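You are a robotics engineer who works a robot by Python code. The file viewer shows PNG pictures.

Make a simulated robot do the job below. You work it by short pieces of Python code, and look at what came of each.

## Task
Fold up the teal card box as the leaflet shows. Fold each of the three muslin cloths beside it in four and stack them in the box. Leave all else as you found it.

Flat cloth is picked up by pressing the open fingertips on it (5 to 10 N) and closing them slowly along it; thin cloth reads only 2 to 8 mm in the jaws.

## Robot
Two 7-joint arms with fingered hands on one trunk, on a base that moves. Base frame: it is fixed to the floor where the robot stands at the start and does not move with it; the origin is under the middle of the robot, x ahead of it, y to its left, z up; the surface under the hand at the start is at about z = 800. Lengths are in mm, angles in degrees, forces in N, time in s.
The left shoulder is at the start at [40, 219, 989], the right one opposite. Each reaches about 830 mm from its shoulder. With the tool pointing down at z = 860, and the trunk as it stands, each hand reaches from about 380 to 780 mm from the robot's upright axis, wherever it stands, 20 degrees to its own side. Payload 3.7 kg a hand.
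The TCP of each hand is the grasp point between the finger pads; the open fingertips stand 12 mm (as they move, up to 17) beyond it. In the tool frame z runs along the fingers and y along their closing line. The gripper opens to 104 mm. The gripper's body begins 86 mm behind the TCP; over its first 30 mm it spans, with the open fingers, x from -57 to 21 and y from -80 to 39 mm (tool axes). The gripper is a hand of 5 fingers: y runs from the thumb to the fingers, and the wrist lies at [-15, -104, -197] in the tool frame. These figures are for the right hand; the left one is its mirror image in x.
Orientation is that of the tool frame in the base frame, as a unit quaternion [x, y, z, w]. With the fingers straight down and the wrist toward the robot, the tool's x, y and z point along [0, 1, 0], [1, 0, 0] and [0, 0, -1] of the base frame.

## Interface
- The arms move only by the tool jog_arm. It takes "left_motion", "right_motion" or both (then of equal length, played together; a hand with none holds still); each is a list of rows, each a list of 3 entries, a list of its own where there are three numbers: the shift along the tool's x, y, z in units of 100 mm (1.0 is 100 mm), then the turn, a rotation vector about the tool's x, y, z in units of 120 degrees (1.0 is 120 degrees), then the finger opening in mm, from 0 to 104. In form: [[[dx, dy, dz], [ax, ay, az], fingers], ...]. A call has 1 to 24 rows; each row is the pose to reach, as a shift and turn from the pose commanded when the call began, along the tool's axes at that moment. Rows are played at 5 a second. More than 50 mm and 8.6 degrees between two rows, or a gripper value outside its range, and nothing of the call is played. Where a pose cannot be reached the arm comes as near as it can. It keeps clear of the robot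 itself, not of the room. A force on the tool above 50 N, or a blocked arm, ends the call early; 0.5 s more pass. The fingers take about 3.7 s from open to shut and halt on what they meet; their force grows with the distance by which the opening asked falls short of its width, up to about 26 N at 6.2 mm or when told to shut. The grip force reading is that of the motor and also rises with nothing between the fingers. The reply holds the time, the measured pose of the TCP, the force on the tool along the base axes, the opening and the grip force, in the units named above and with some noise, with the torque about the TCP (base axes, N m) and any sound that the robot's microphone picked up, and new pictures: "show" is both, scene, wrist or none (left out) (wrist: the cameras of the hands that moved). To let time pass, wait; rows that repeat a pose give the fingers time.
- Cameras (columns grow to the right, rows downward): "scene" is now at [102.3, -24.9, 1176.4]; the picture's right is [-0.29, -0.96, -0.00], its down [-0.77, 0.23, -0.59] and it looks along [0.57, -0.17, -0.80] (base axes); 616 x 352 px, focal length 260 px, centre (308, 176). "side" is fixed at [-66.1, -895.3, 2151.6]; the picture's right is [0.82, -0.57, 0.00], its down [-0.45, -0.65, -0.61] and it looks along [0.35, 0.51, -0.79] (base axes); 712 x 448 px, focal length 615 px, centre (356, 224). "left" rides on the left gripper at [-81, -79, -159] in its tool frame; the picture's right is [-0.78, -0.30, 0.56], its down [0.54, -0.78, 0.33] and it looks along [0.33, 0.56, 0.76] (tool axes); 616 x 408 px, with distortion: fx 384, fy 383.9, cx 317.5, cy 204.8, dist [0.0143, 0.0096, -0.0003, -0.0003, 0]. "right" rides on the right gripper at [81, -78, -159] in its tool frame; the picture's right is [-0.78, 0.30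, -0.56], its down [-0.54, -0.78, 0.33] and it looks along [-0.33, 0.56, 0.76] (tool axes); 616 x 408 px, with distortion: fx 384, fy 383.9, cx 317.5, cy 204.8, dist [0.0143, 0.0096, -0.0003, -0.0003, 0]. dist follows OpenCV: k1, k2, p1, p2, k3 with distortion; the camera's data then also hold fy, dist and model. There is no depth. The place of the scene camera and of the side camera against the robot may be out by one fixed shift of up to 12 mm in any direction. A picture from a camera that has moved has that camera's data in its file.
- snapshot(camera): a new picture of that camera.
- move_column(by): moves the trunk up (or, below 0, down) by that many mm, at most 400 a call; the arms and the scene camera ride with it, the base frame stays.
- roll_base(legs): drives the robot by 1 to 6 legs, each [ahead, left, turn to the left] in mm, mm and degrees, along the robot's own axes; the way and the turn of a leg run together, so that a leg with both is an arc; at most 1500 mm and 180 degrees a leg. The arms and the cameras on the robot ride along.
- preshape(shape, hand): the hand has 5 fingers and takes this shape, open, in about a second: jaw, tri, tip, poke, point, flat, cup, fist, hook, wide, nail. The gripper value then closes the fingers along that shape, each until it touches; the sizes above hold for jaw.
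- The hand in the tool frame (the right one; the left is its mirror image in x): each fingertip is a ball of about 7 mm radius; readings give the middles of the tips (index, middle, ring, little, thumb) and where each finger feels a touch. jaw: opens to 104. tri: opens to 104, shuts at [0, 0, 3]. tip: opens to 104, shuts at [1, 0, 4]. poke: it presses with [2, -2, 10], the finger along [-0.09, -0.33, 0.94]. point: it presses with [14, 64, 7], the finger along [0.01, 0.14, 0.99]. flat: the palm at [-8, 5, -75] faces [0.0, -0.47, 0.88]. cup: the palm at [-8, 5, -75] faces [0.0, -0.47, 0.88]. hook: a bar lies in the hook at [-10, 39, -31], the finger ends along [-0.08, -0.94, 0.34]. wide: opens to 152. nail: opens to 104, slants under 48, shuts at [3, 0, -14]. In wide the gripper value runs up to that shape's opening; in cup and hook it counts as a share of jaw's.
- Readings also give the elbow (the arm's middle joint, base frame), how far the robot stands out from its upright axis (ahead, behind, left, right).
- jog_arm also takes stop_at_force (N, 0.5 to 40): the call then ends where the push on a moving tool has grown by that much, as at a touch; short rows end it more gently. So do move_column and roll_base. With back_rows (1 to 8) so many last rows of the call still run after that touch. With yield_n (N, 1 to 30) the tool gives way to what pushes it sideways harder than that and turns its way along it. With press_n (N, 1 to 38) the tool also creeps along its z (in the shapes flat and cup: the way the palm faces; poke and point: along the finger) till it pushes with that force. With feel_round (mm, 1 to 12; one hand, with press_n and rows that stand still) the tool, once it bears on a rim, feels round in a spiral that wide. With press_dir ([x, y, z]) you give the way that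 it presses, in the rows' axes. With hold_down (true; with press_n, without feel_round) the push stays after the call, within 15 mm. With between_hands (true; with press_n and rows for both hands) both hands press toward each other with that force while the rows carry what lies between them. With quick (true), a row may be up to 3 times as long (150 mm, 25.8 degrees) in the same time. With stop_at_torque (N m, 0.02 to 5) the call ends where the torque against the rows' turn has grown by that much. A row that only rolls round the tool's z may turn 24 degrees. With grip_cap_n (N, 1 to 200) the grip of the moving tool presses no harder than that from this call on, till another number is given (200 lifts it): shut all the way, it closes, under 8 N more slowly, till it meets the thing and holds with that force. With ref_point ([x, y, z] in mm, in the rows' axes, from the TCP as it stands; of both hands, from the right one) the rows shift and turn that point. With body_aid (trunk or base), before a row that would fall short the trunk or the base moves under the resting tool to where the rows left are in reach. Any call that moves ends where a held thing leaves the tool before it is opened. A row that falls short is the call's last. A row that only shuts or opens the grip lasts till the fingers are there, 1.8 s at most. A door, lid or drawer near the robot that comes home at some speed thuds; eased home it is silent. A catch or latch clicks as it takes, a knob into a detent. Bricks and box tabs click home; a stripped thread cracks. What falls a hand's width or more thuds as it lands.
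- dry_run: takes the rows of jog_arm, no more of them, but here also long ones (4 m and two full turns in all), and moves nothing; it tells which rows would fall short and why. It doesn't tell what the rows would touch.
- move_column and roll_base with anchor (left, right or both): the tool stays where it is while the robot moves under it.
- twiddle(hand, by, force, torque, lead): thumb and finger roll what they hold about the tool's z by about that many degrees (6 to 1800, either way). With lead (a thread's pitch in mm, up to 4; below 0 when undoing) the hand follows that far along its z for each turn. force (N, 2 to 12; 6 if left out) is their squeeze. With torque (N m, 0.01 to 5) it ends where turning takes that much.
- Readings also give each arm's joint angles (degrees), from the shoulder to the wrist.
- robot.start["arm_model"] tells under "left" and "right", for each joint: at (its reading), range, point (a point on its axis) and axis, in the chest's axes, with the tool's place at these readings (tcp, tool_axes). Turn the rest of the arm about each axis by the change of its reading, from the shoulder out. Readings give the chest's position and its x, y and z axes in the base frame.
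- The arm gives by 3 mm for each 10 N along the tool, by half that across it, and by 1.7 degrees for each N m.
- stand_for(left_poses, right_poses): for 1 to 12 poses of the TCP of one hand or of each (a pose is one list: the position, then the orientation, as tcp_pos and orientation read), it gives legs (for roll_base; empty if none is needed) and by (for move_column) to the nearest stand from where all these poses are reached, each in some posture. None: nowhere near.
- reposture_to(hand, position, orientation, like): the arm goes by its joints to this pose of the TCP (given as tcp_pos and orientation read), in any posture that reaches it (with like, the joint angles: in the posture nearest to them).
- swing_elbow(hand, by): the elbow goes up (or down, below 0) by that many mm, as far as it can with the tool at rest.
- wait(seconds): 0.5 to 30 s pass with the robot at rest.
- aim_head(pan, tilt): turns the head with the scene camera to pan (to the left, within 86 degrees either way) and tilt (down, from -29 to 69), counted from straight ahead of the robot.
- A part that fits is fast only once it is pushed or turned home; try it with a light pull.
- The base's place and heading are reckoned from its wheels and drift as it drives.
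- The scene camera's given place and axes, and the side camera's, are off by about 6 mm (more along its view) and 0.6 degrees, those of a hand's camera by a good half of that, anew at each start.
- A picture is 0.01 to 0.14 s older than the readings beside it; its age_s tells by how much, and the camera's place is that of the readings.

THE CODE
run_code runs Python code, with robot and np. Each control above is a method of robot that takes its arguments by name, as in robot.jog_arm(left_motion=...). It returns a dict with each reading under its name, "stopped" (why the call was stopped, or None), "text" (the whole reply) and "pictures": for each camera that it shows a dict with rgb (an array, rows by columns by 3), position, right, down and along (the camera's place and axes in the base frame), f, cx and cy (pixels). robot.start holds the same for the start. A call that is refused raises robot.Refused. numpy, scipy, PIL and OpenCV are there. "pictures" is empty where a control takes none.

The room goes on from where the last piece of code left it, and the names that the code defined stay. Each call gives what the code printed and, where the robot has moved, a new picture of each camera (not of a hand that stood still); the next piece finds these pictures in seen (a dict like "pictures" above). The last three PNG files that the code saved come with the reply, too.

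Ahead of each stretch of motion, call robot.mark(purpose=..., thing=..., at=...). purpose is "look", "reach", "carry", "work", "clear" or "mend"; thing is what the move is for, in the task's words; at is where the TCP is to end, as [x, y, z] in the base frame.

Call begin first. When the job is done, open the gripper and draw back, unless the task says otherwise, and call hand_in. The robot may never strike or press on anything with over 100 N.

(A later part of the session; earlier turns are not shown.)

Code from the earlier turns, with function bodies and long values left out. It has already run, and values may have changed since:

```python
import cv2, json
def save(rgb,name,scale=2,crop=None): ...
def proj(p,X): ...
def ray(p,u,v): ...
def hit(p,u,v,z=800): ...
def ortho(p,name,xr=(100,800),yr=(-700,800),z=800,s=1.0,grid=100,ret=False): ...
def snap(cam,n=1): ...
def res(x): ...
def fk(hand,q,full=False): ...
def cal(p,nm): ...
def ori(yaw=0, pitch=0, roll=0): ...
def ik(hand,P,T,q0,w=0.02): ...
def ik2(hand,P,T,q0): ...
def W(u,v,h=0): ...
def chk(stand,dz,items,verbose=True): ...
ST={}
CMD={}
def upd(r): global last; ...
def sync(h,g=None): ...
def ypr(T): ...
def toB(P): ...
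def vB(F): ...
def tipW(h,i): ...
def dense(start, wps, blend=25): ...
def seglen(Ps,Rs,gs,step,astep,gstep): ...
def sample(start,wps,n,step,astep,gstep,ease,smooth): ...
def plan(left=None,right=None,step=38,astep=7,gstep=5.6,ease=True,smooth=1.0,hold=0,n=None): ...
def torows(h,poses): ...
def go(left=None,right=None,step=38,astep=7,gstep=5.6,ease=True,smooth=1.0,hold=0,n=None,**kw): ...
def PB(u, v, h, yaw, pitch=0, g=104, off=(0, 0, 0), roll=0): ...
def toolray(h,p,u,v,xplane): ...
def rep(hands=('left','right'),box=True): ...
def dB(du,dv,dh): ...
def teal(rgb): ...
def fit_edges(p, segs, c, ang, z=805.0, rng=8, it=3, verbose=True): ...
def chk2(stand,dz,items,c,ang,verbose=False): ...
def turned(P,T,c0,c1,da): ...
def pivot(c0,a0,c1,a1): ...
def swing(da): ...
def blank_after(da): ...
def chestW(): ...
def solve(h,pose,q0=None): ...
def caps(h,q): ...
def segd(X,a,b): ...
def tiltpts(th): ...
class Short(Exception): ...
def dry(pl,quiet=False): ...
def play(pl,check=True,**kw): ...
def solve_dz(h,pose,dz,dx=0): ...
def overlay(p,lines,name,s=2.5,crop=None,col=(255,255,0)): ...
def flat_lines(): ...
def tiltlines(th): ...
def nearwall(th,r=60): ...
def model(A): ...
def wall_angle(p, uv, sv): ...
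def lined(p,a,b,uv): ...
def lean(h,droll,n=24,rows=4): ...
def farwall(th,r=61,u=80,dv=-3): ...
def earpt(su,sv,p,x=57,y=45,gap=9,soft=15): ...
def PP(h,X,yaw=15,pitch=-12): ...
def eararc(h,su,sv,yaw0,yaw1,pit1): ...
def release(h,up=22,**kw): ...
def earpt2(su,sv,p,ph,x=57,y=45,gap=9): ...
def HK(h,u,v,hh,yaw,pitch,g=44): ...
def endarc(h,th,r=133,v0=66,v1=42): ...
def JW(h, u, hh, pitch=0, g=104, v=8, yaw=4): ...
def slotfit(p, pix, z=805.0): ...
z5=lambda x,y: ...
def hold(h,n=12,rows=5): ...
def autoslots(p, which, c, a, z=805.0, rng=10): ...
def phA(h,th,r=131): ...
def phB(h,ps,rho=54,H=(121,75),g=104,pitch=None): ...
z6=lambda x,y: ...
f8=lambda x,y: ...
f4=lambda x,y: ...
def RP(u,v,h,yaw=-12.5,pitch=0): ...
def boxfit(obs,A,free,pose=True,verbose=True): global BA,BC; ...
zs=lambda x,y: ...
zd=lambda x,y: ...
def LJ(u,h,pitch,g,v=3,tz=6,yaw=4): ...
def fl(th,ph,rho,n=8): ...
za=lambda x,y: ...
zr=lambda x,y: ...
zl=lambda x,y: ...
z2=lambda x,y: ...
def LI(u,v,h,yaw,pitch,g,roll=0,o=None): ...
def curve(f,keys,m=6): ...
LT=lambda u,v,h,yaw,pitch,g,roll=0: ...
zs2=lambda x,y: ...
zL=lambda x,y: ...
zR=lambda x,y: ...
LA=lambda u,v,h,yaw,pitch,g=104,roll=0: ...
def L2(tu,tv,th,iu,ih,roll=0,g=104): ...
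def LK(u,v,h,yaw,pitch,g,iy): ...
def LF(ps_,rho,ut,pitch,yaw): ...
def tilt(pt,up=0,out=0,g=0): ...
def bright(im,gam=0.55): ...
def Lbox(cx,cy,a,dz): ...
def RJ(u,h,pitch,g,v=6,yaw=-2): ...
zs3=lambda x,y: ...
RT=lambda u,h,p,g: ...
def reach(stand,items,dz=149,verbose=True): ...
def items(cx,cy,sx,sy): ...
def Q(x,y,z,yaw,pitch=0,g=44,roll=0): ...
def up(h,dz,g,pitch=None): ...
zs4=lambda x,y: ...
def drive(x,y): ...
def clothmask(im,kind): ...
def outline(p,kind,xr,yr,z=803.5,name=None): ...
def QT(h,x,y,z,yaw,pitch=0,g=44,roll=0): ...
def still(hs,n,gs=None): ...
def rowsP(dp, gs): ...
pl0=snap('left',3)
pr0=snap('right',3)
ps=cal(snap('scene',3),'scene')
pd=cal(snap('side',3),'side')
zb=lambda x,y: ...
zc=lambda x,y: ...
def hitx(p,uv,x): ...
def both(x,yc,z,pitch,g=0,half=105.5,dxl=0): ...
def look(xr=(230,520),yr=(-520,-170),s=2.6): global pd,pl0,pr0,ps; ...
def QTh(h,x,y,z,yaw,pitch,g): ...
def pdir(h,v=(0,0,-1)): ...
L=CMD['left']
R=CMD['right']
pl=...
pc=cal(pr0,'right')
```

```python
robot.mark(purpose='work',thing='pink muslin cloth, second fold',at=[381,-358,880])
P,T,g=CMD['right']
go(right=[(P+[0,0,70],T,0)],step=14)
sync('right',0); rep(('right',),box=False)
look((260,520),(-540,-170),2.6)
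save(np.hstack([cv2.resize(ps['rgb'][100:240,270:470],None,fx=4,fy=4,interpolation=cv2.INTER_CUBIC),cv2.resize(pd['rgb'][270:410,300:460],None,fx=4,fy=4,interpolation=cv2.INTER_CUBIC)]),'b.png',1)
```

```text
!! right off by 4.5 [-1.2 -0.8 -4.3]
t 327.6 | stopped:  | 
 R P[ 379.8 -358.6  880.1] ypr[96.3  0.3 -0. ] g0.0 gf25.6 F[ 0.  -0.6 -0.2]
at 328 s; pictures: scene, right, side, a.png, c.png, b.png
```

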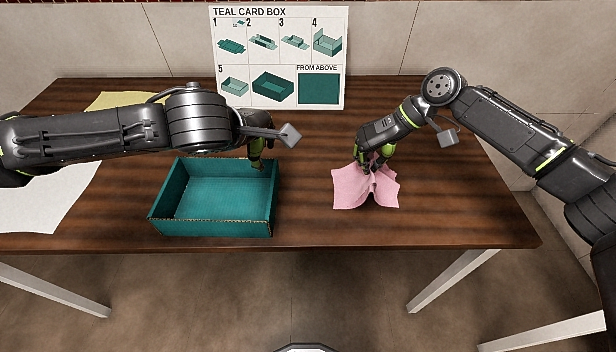

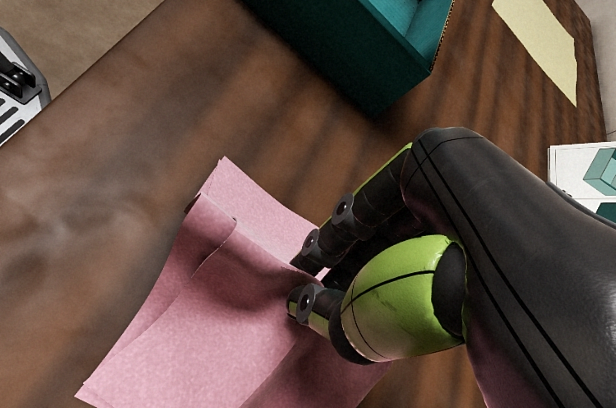

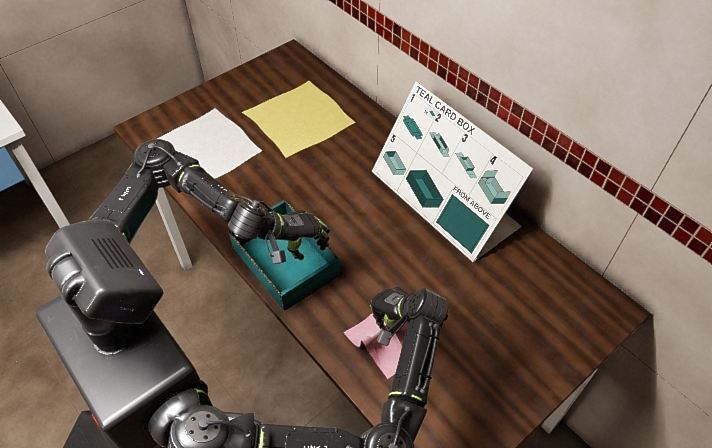

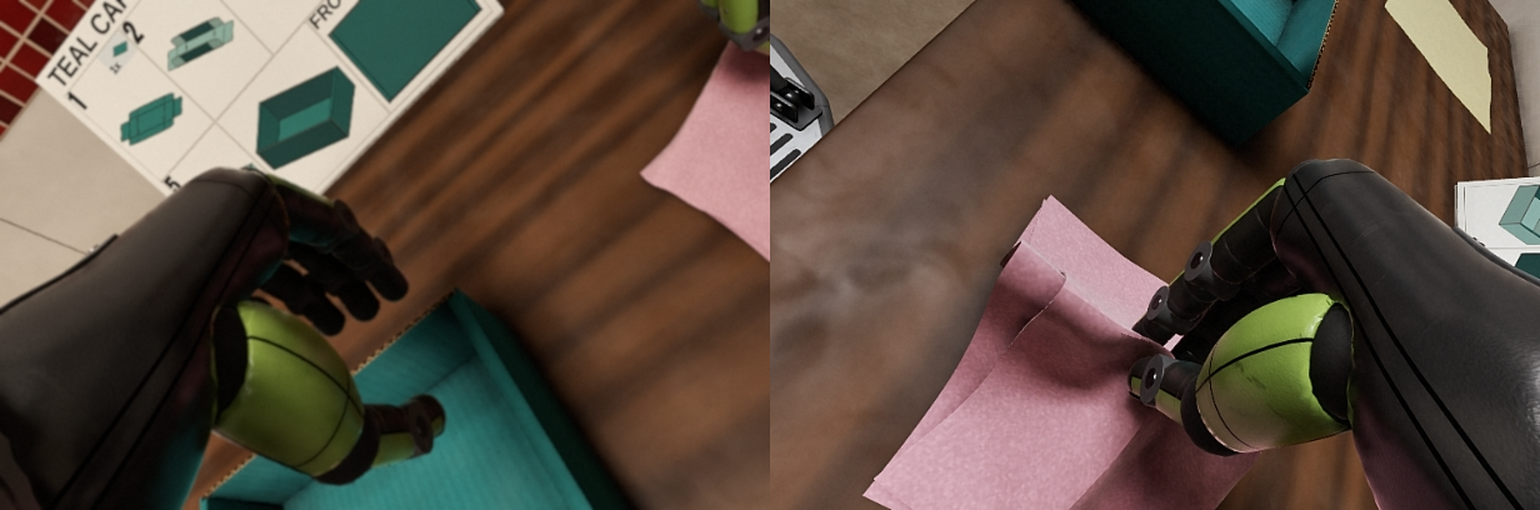

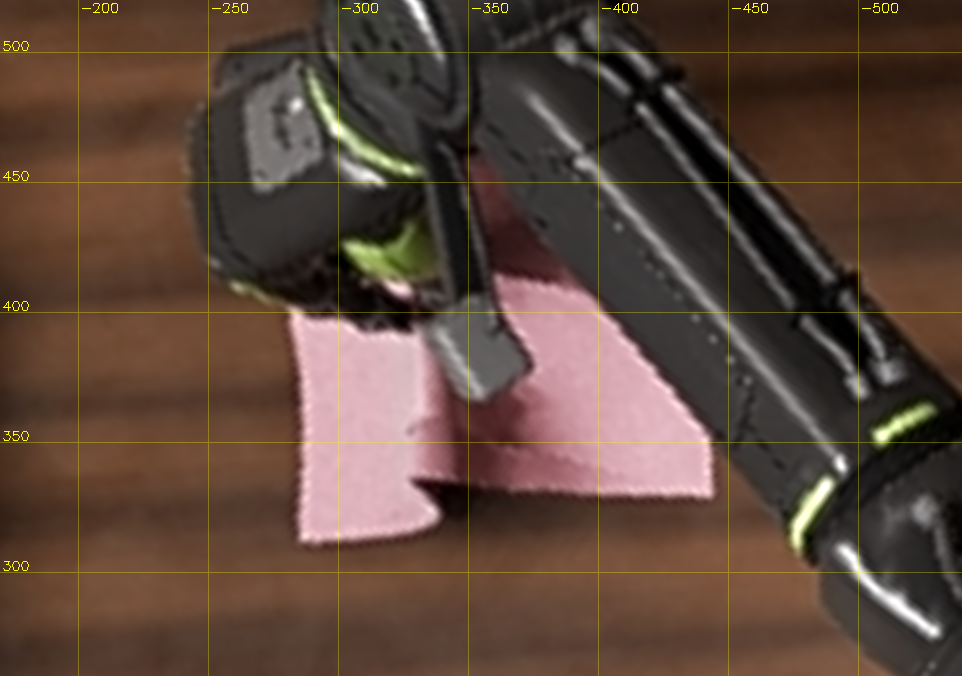

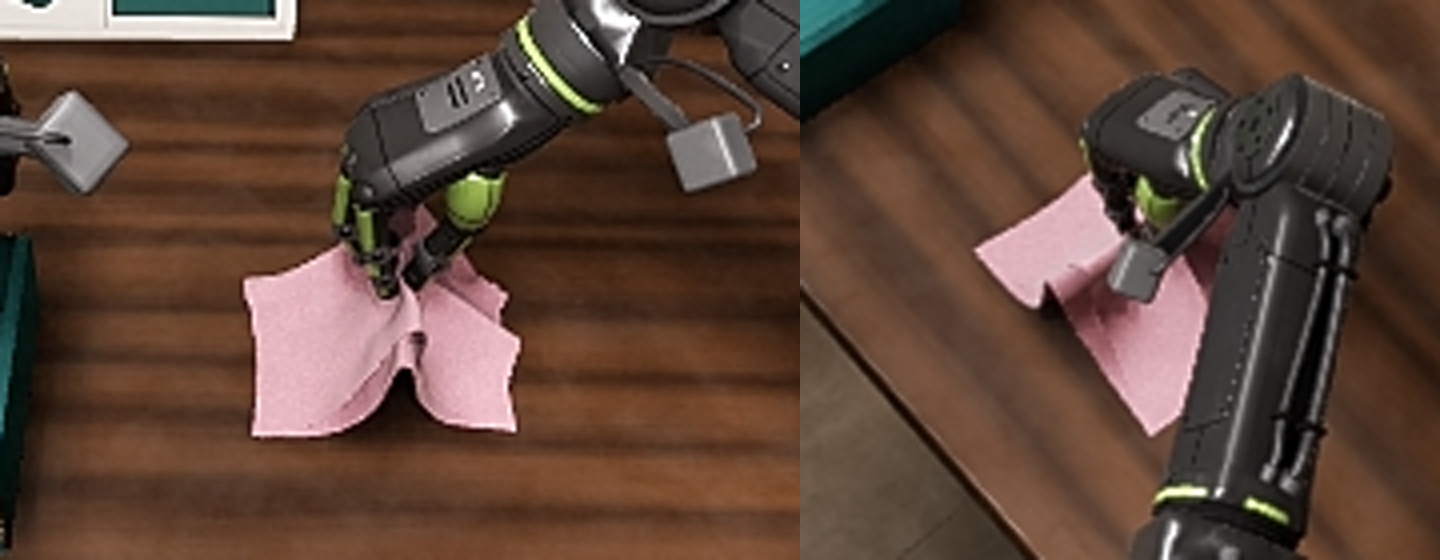

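```python
robot.mark(purpose='carry',thing='pink muslin cloth',at=[378,-350,985])
P,T,g=CMD['right']
pl=plan(right=[(P+[0,0,75],T,0),(P+[-2,6,105],T,0)],left=[QT('left',325,-40,985,-5,6,40),QT('left',315,150,985,-5,4,40)],n=10)
play(pl); rep(box=False)
def look2(c1=(100,240,270,470),c2=(270,410,300,460),k=4):
    global pl0,pr0,ps,pd
    pl0=snap('left',3); pr0=snap('right',3); ps=cal(snap('scene',4),'scene'); pd=cal(snap('side',4),'side')
    save(np.hstack([pl0['rgb'],pr0['rgb']]),'a.png',1.25)
    f=lambda p,c:cv2.resize(np.asarray(p['rgb'])[c[0]:c[1],c[2]:c[3]],None,fx=k,fy=k,interpolation=cv2.INTER_CUBIC)
    save(np.hstack([f(ps,c1),f(pd,c2)]),'b.png',1)
look2((80,220,270,470),(250,390,300,460))
```

```text
t 330.9 | stopped:  | 
 L P[320.1 143.5 983.1] ypr[-4.9  4.1  0.1] g39.8 gf0.0 F[0.2 0.1 0.1]
 R P[ 378.6 -352.8  985.4] ypr[96.5  0.2 -0. ] g0.0 gf26.3 F[ 0.1 -0.6 -0.4]
at 332 s; pictures: scene, right, left, side, a.png, b.png
```

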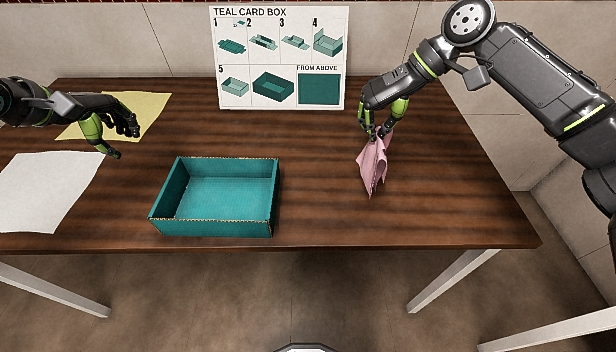

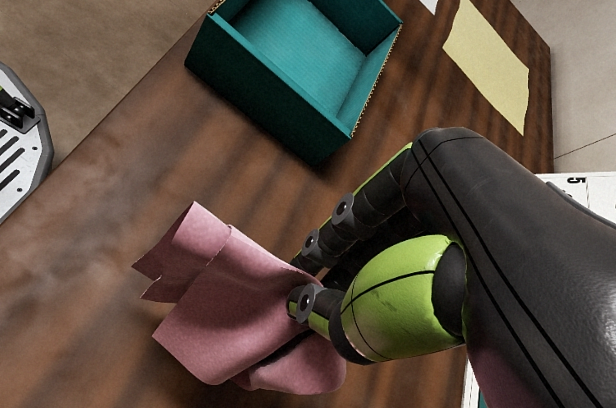

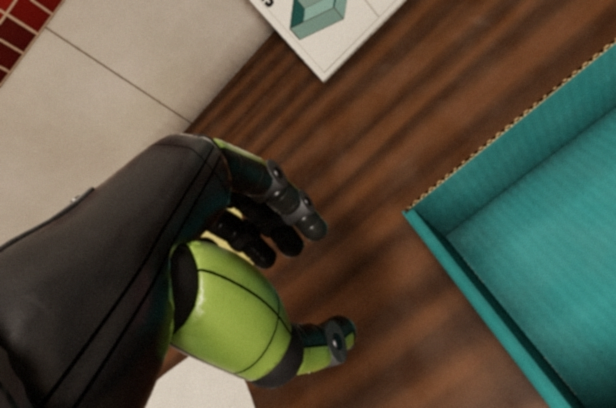

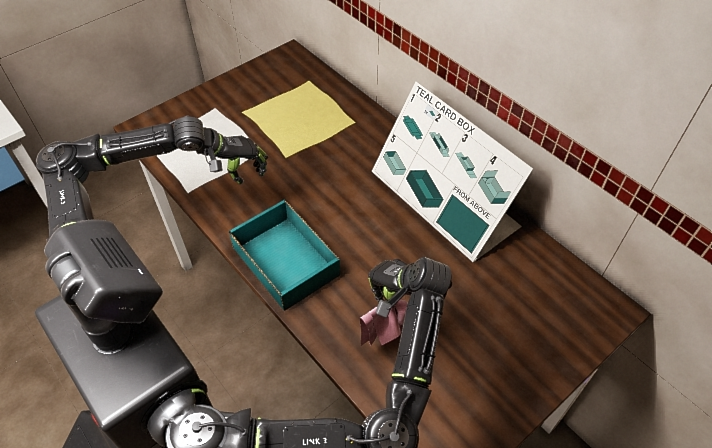

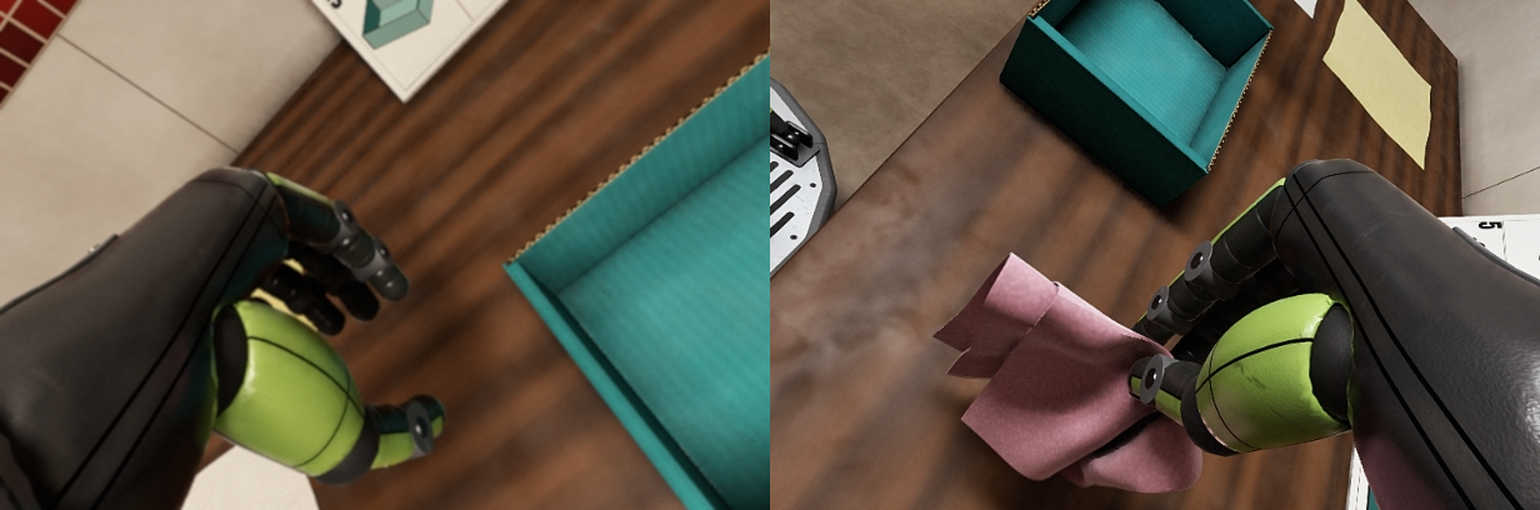

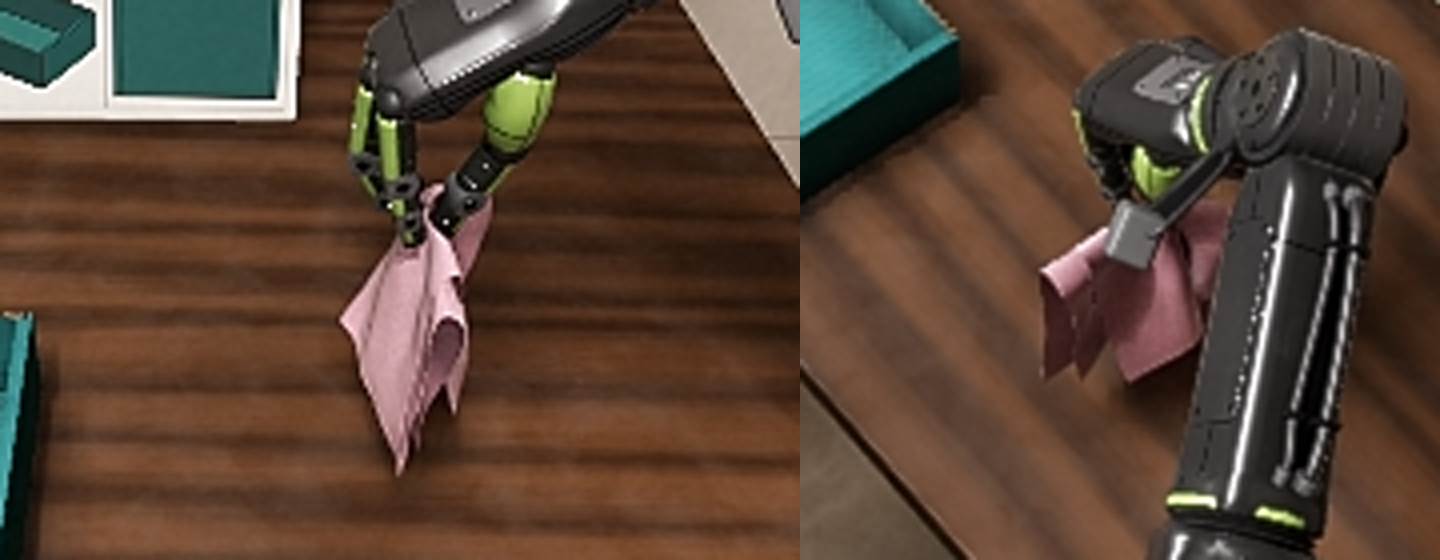

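```python
pc=cal(pr0,'right')
pts={'ridge in':((194,202),(383,159.5),(360,317)),'ridge out':((229,226),(384.5,149.5),None),'A':((131,266),(370,198),(360.8,345)),'B':((141,298),None,(370.5,345)),'C':((152,336),(383.8,183.3),(382.5,345.5)),'pleat':((216,385),None,(400.5,335))}
for k,(a,b,c) in pts.items():
    L=[(p,uv) for p,uv in ((pc,a),(ps,b),(pd,c)) if uv]
    A=np.zeros((3,3));B=np.zeros(3)
    for p,uv in L:
        d=np.array(ray(p,*uv)).reshape(-1)[-3:]; d=d/np.linalg.norm(d); M=np.eye(3)-np.outer(d,d); A+=M; B+=M@np.array(p['position'])
    X=np.linalg.solve(A,B); print(k,X.round(0),[np.round(proj(p,X)-uv,1) for p,uv in L])
save(bright(snap('right',6)['rgb'],0.7),'a.png',3.5,(110,180,380,408))
s=snap('scene',10)['rgb']; save(bright(s,0.8),'b.png',9,(340,110,410,205))
```

```text
ridge in [ 311. -358.  988.] [array([-5.1, -1.6]), array([-0.9, -0.8]), array([0.6, 0.3])]
ridge out [ 329. -362.  996.] [array([-3.2,  0.8]), array([-0.5, -0.6])]
A [ 312. -359.  861.] [array([-0.7,  0.8]), array([-0.1,  0. ]), array([-0.1, -0.2])]
B [ 330. -372.  860.] [array([-0. ,  0.3]), array([-0.1, -0. ])]
C [ 349. -391.  869.] [array([-1.3,  2.6]), array([-0.1,  0.1]), array([-0.4, -0.5])]
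pleat [ 401. -394.  869.] [array([-1.9, -1.2]), array([ 0.5, -0.4])]
at 332 s; pictures: a.png, b.png
```

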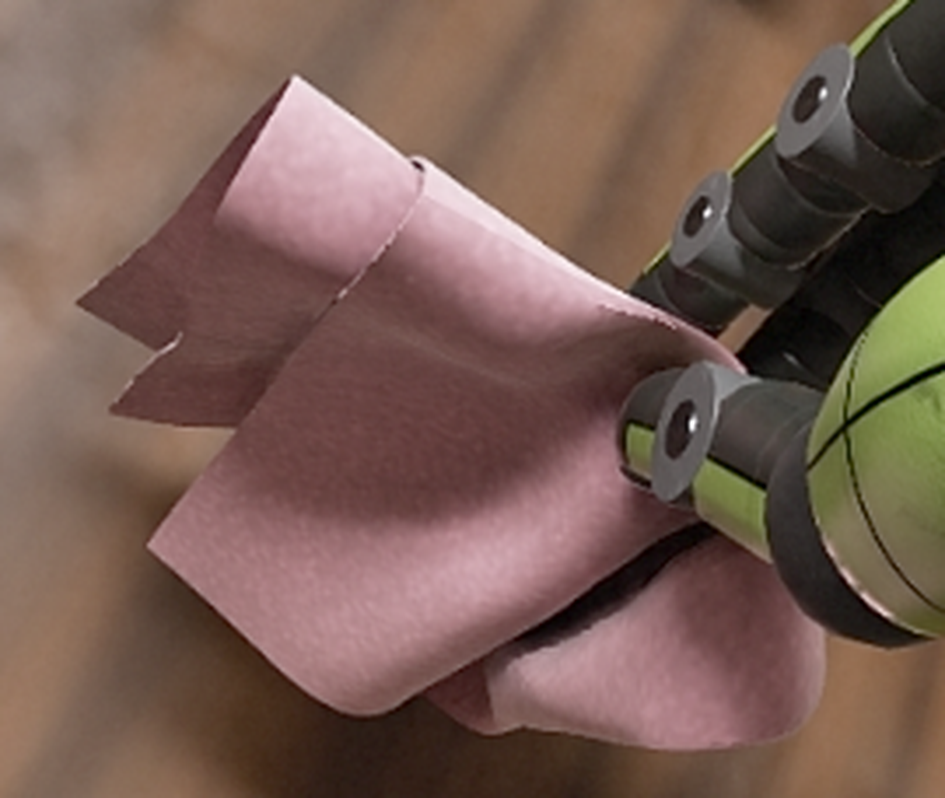

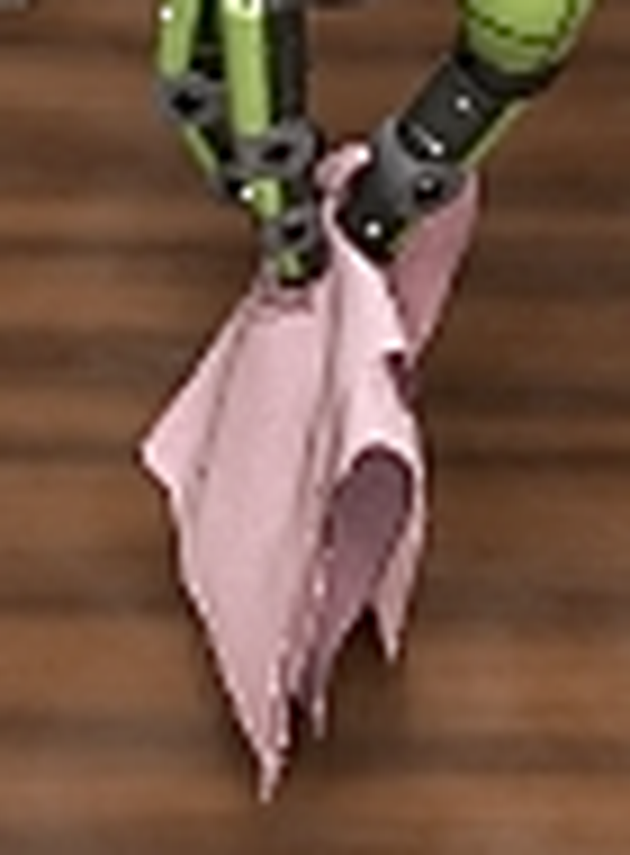

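```python
robot.mark(purpose='carry',thing='pink muslin cloth into the box',at=[301,36,823])
def bx(y): return 301.8-0.063*(y+21)+2
pl=plan(right=[QT('right',350,-280,1028,96,2,0),QT('right',316,-150,1036,95,4,0),QT('right',bx(-92),-92,1018,95,6,0),QT('right',bx(-88),-88,960,95,8,0)],step=30)
CM=CMD['right']; CMD['right']=pl['right'][-1]
p2=plan(right=[QT('right',bx(-84),-84,934,95,9,0),QT('right',bx(-55),-55,917,95,12,0),QT('right',bx(-20),-20,892,95,15,0)],step=17,ease=False)
CMD['right']=CM
play({'right':pl['right']+p2['right']}); rep(('right',),box=False)
look2((120,260,130,330),(180,320,210,370))
```

```text
t 336.6 | stopped:  | 
 R P[306.  -18.4 892.5] ypr[94.9 15.2 -0.3] g0.0 gf25.8 F[ 0.1 -0.8 -0.4]
at 337 s; pictures: scene, right, side, a.png, b.png
```

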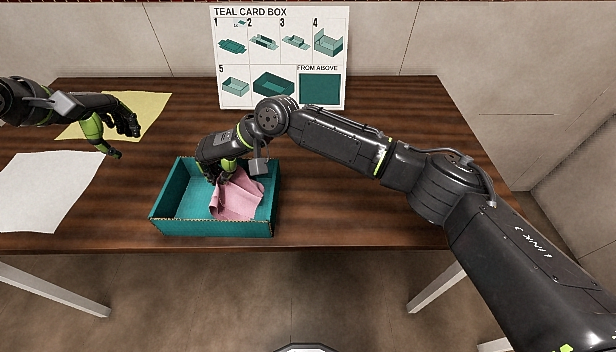

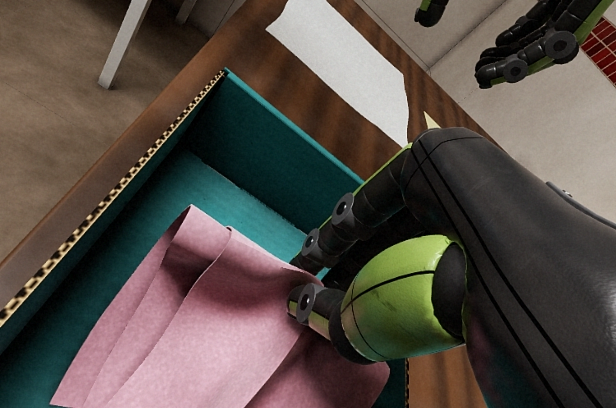

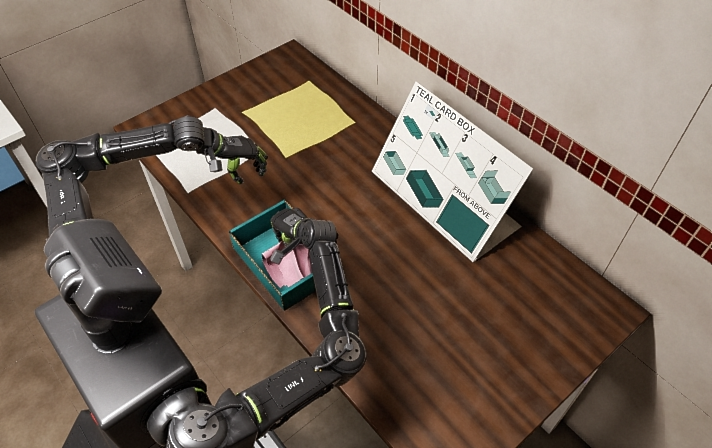

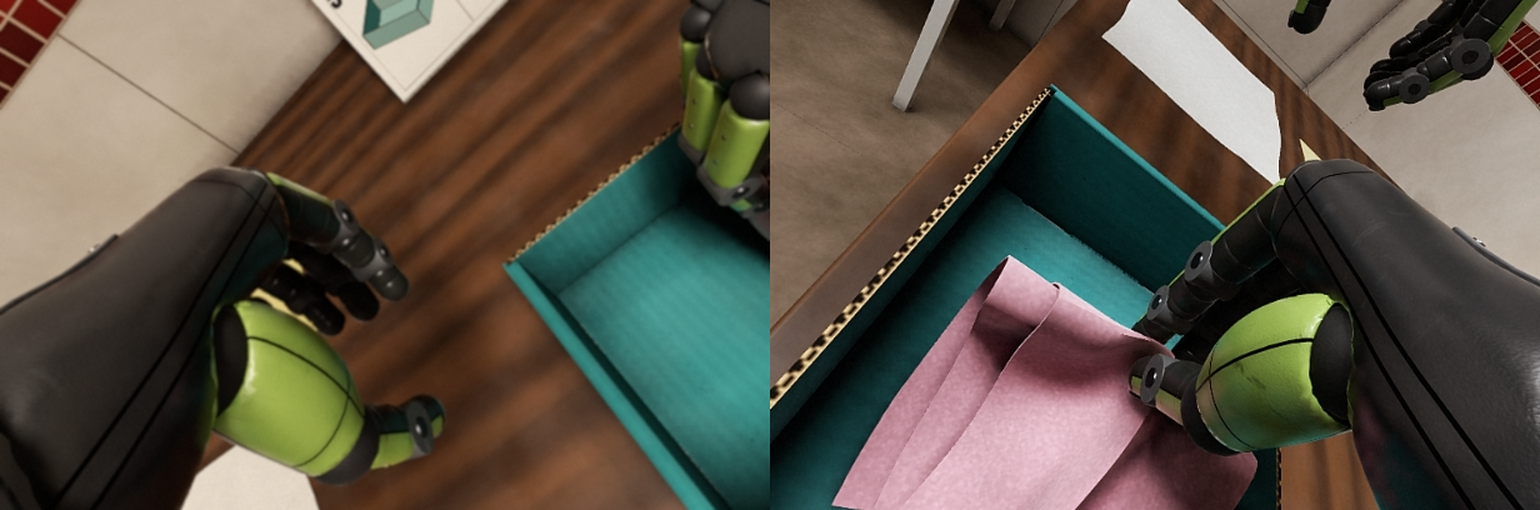

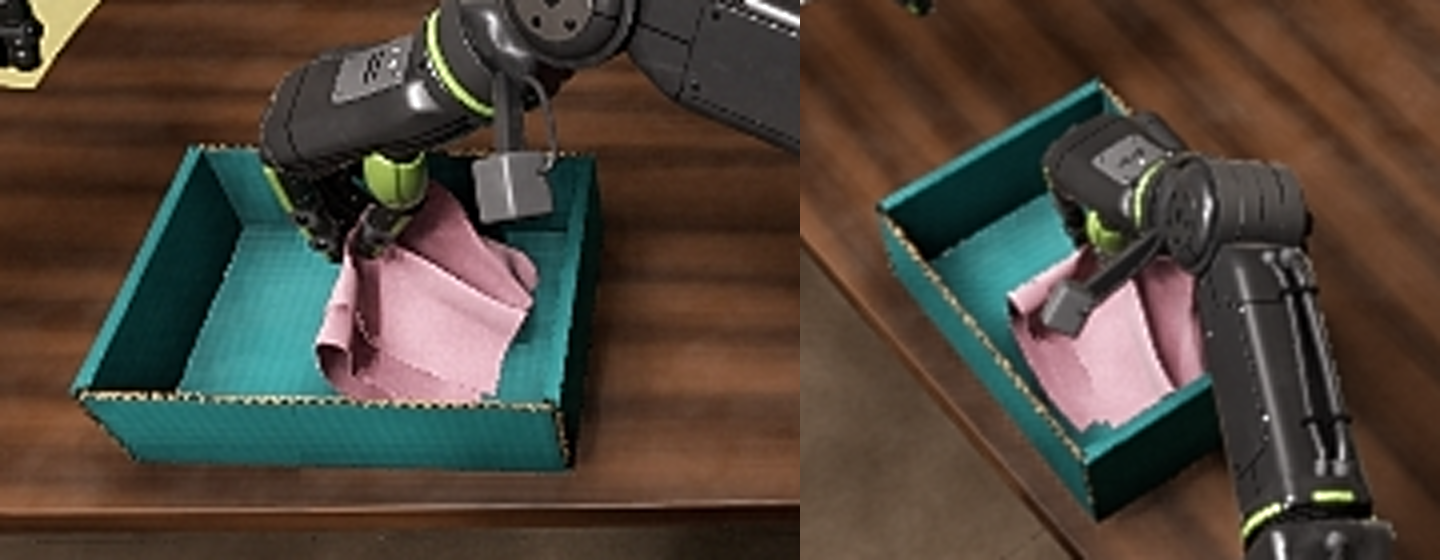

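```python
go(right=[QT('right',bx(10),10,860,95,18,0),QT('right',bx(38),38,826,95,20,0)],step=17); rep(('right',),box=False)
look2((120,260,130,330),(180,320,210,370))
```

```text
t 338.4 | stopped:  | 
 R P[302.3  40.1 826.6] ypr[94.8 20.1  0.1] g0.0 gf25.8 F[ 0.3 -0.9  0.6]
at 338 s; pictures: scene, right, side, a.png, b.png
```

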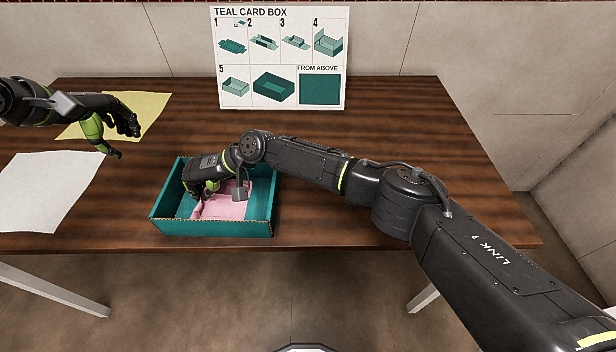

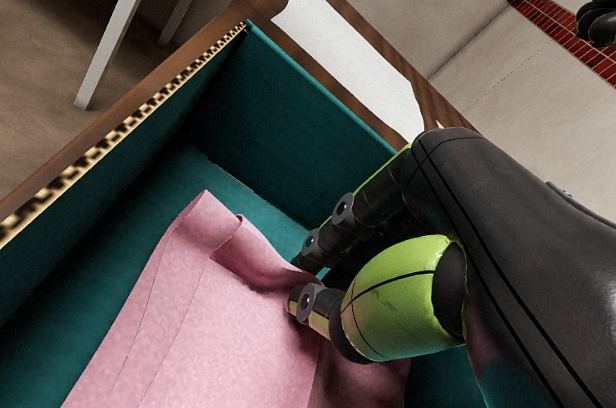

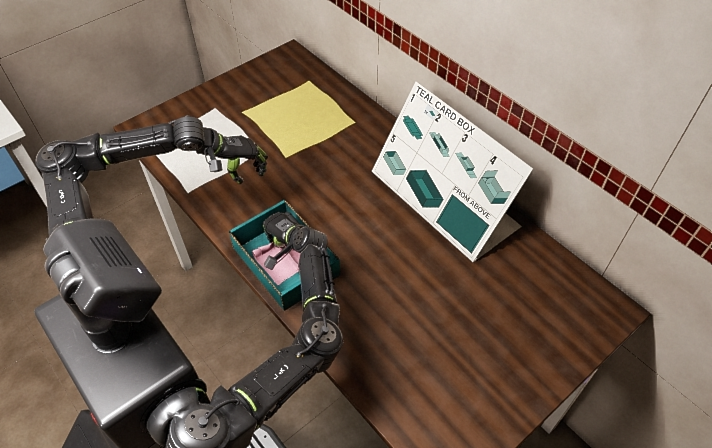

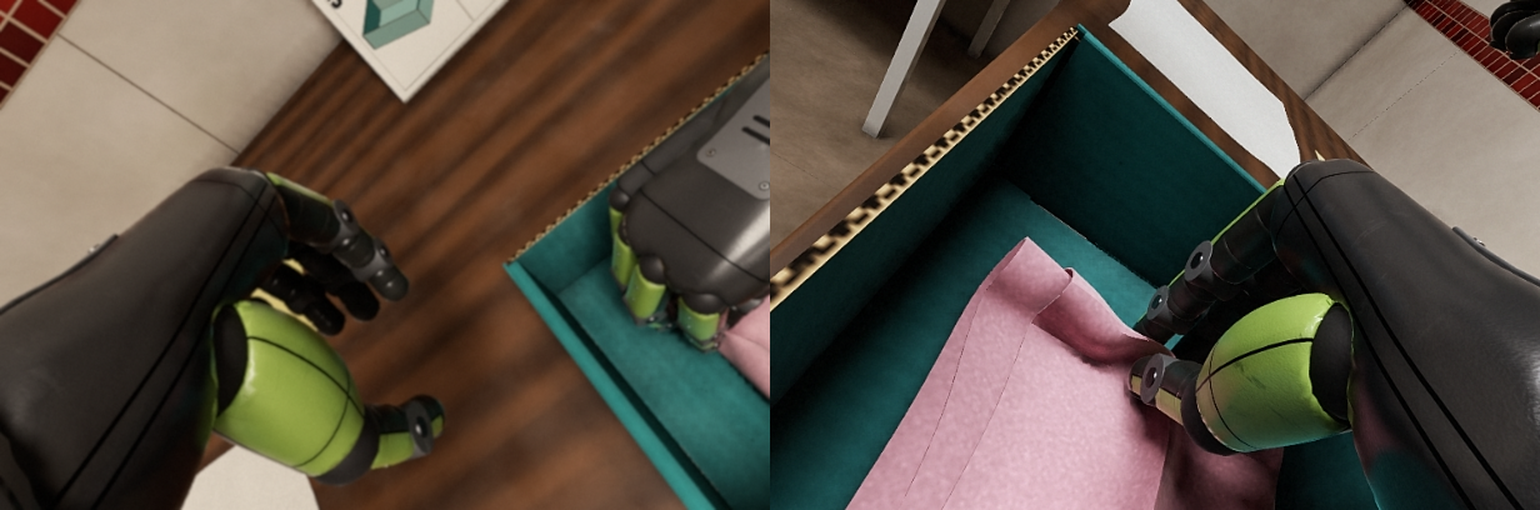

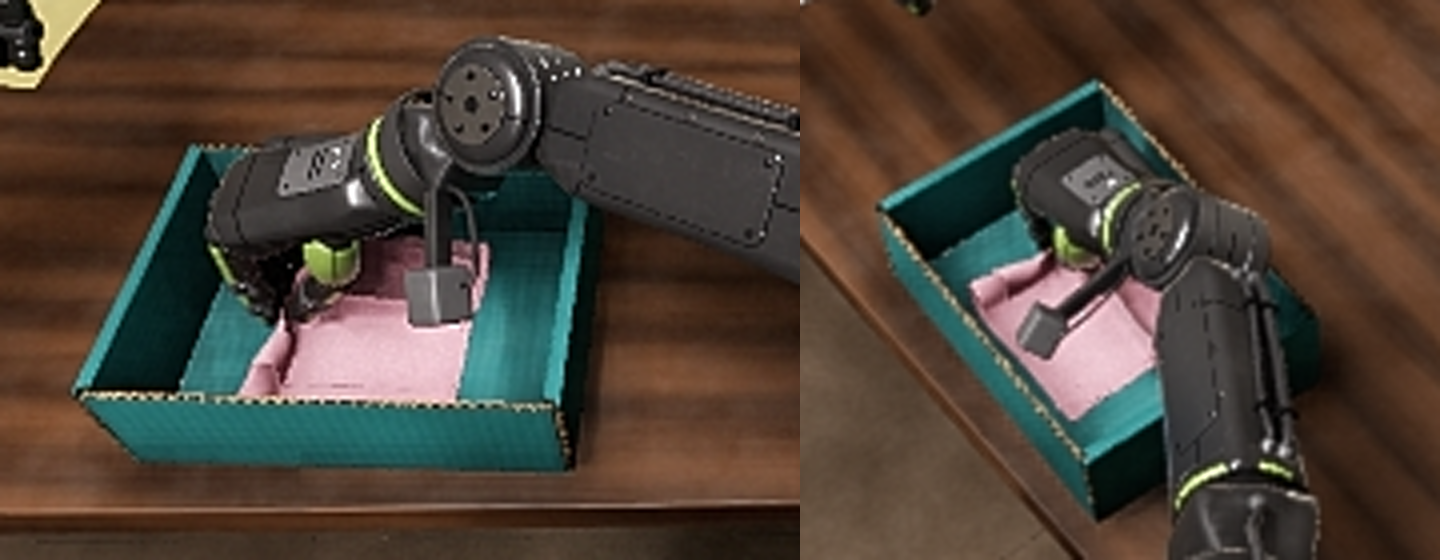

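```python
robot.mark(purpose='clear',thing='pink muslin cloth',at=[303,36,960])
r=upd(robot.jog_arm(**still(('right',),1,[36]))); P,T,_=CMD['right']; CMD['right']=(P,T,36)
rep(('right',),box=False)
go(right=[QT('right',bx(38),40,850,95,20,36),QT('right',bx(38),36,905,95,14,38),QT('right',bx(38)+4,20,960,90,6,40)],step=22); rep(('right',),box=False)
look2((120,260,130,330),(180,320,210,370))
ortho(ps,'c.png',(190,420),(-160,120),808,3,50)
```

```text
t 339.7 | stopped:  | left_mean force: [0.1, 0.25, 0.02] / right_mean force: [0.06, -0.56, 0.89]
 R P[302.3  40.1 827.2] ypr[94.8 20.1  0.1] g37.1 gf0.1 F[ 0.1 -0.1  1.5]
t 341.8 | stopped:  | 
 R P[306.5  21.6 960.6] ypr[89.9  6.2 -0.1] g38.9 gf0.1 F[ 0.4 -0.7 -0.2]
at 342 s; pictures: scene, right, side, a.png, b.png, c.png
```

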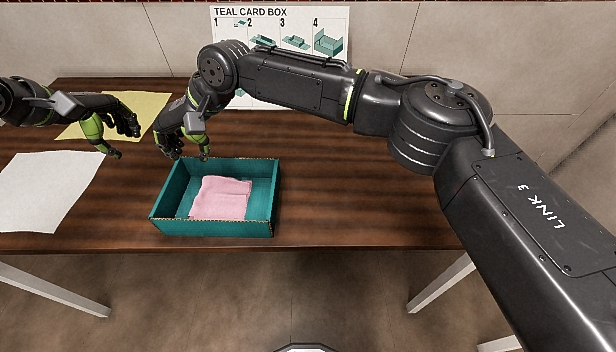

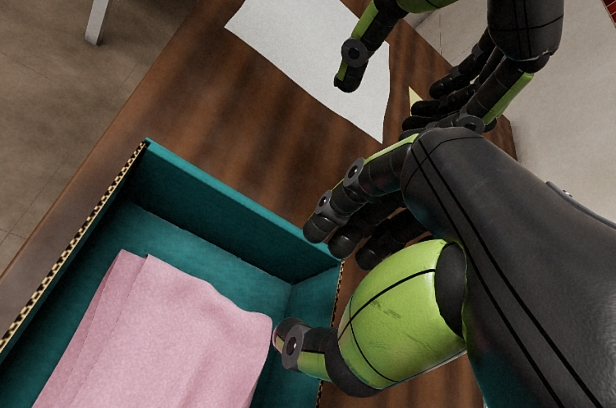

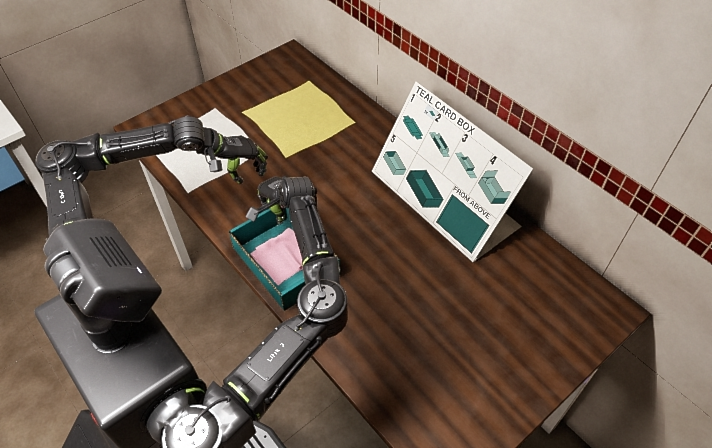

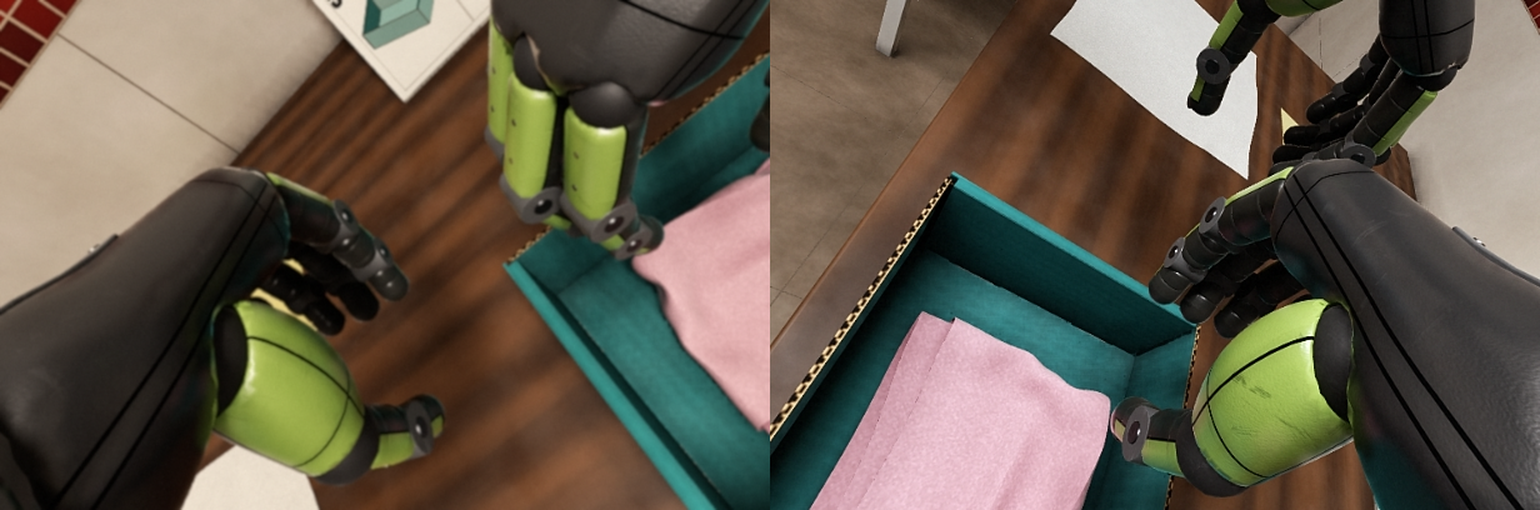

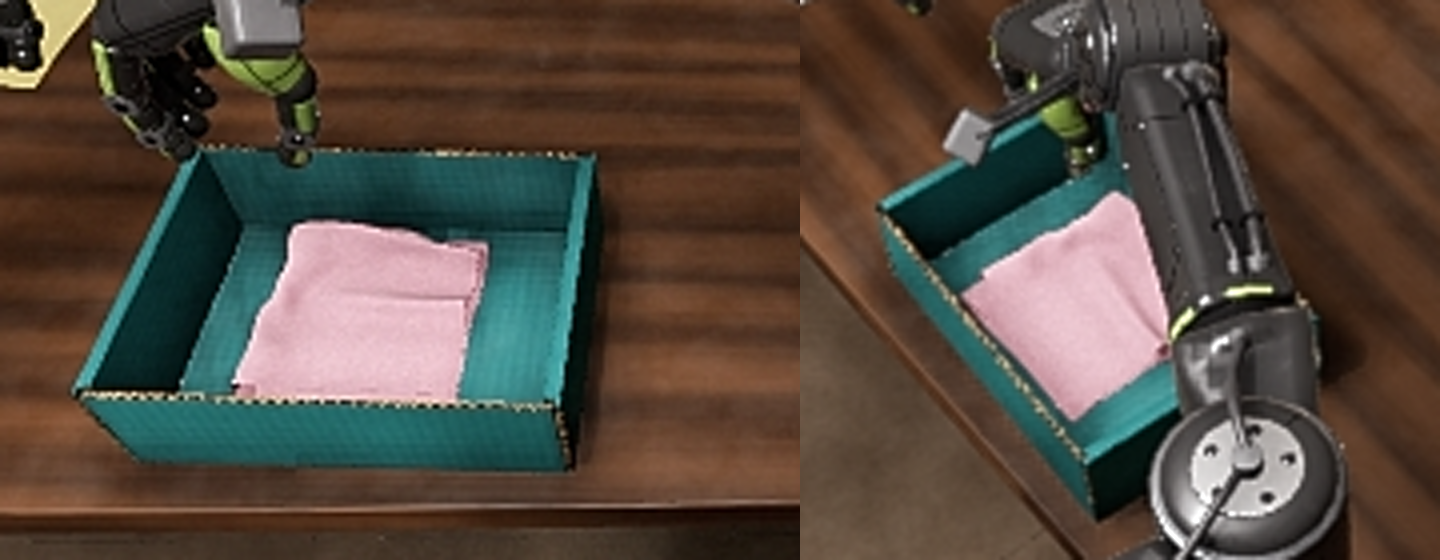

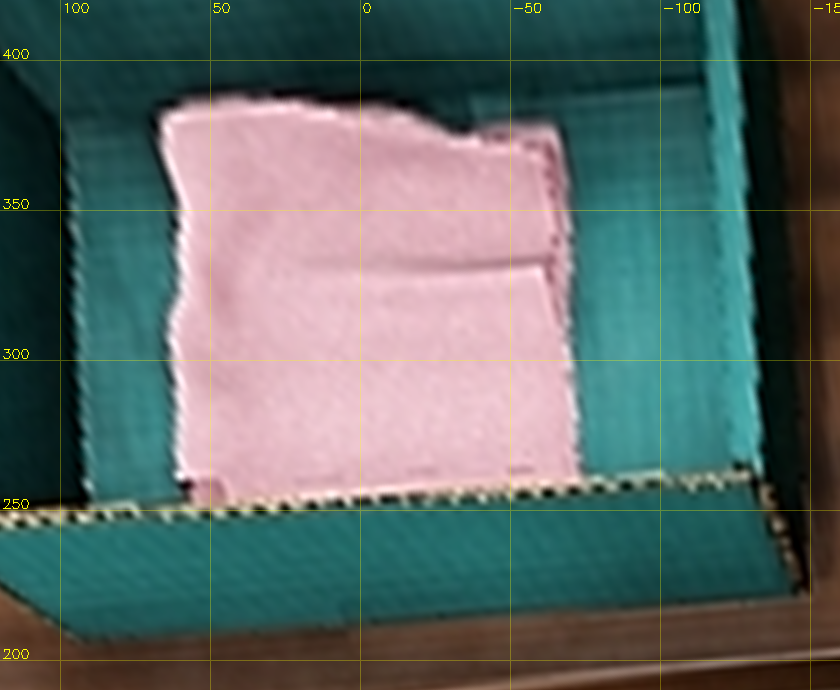

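```python
pd=cal(snap('side',12),'side'); ps=cal(snap('scene',12),'scene'); pr0=snap('right',6)
def enh(im,lo=120,hi=250):
    g=np.asarray(im).astype(float).mean(2); return np.repeat(np.clip((g-lo)/(hi-lo)*255,0,255).astype(np.uint8)[...,None],3,2)
a=ortho(pd,'',(210,400),(-110,90),810,4,ret=True); b=ortho(ps,'',(210,400),(-110,90),810,4,ret=True); c=ortho(cal(pr0,'right'),'',(210,400),(-110,90),810,4,ret=True)
save(np.hstack([enh(a,130,220),enh(b,150,230)]),'a.png',1); save(enh(c,100,200),'b.png',1)
```

```text
at 342 s; pictures: a.png, b.png
```

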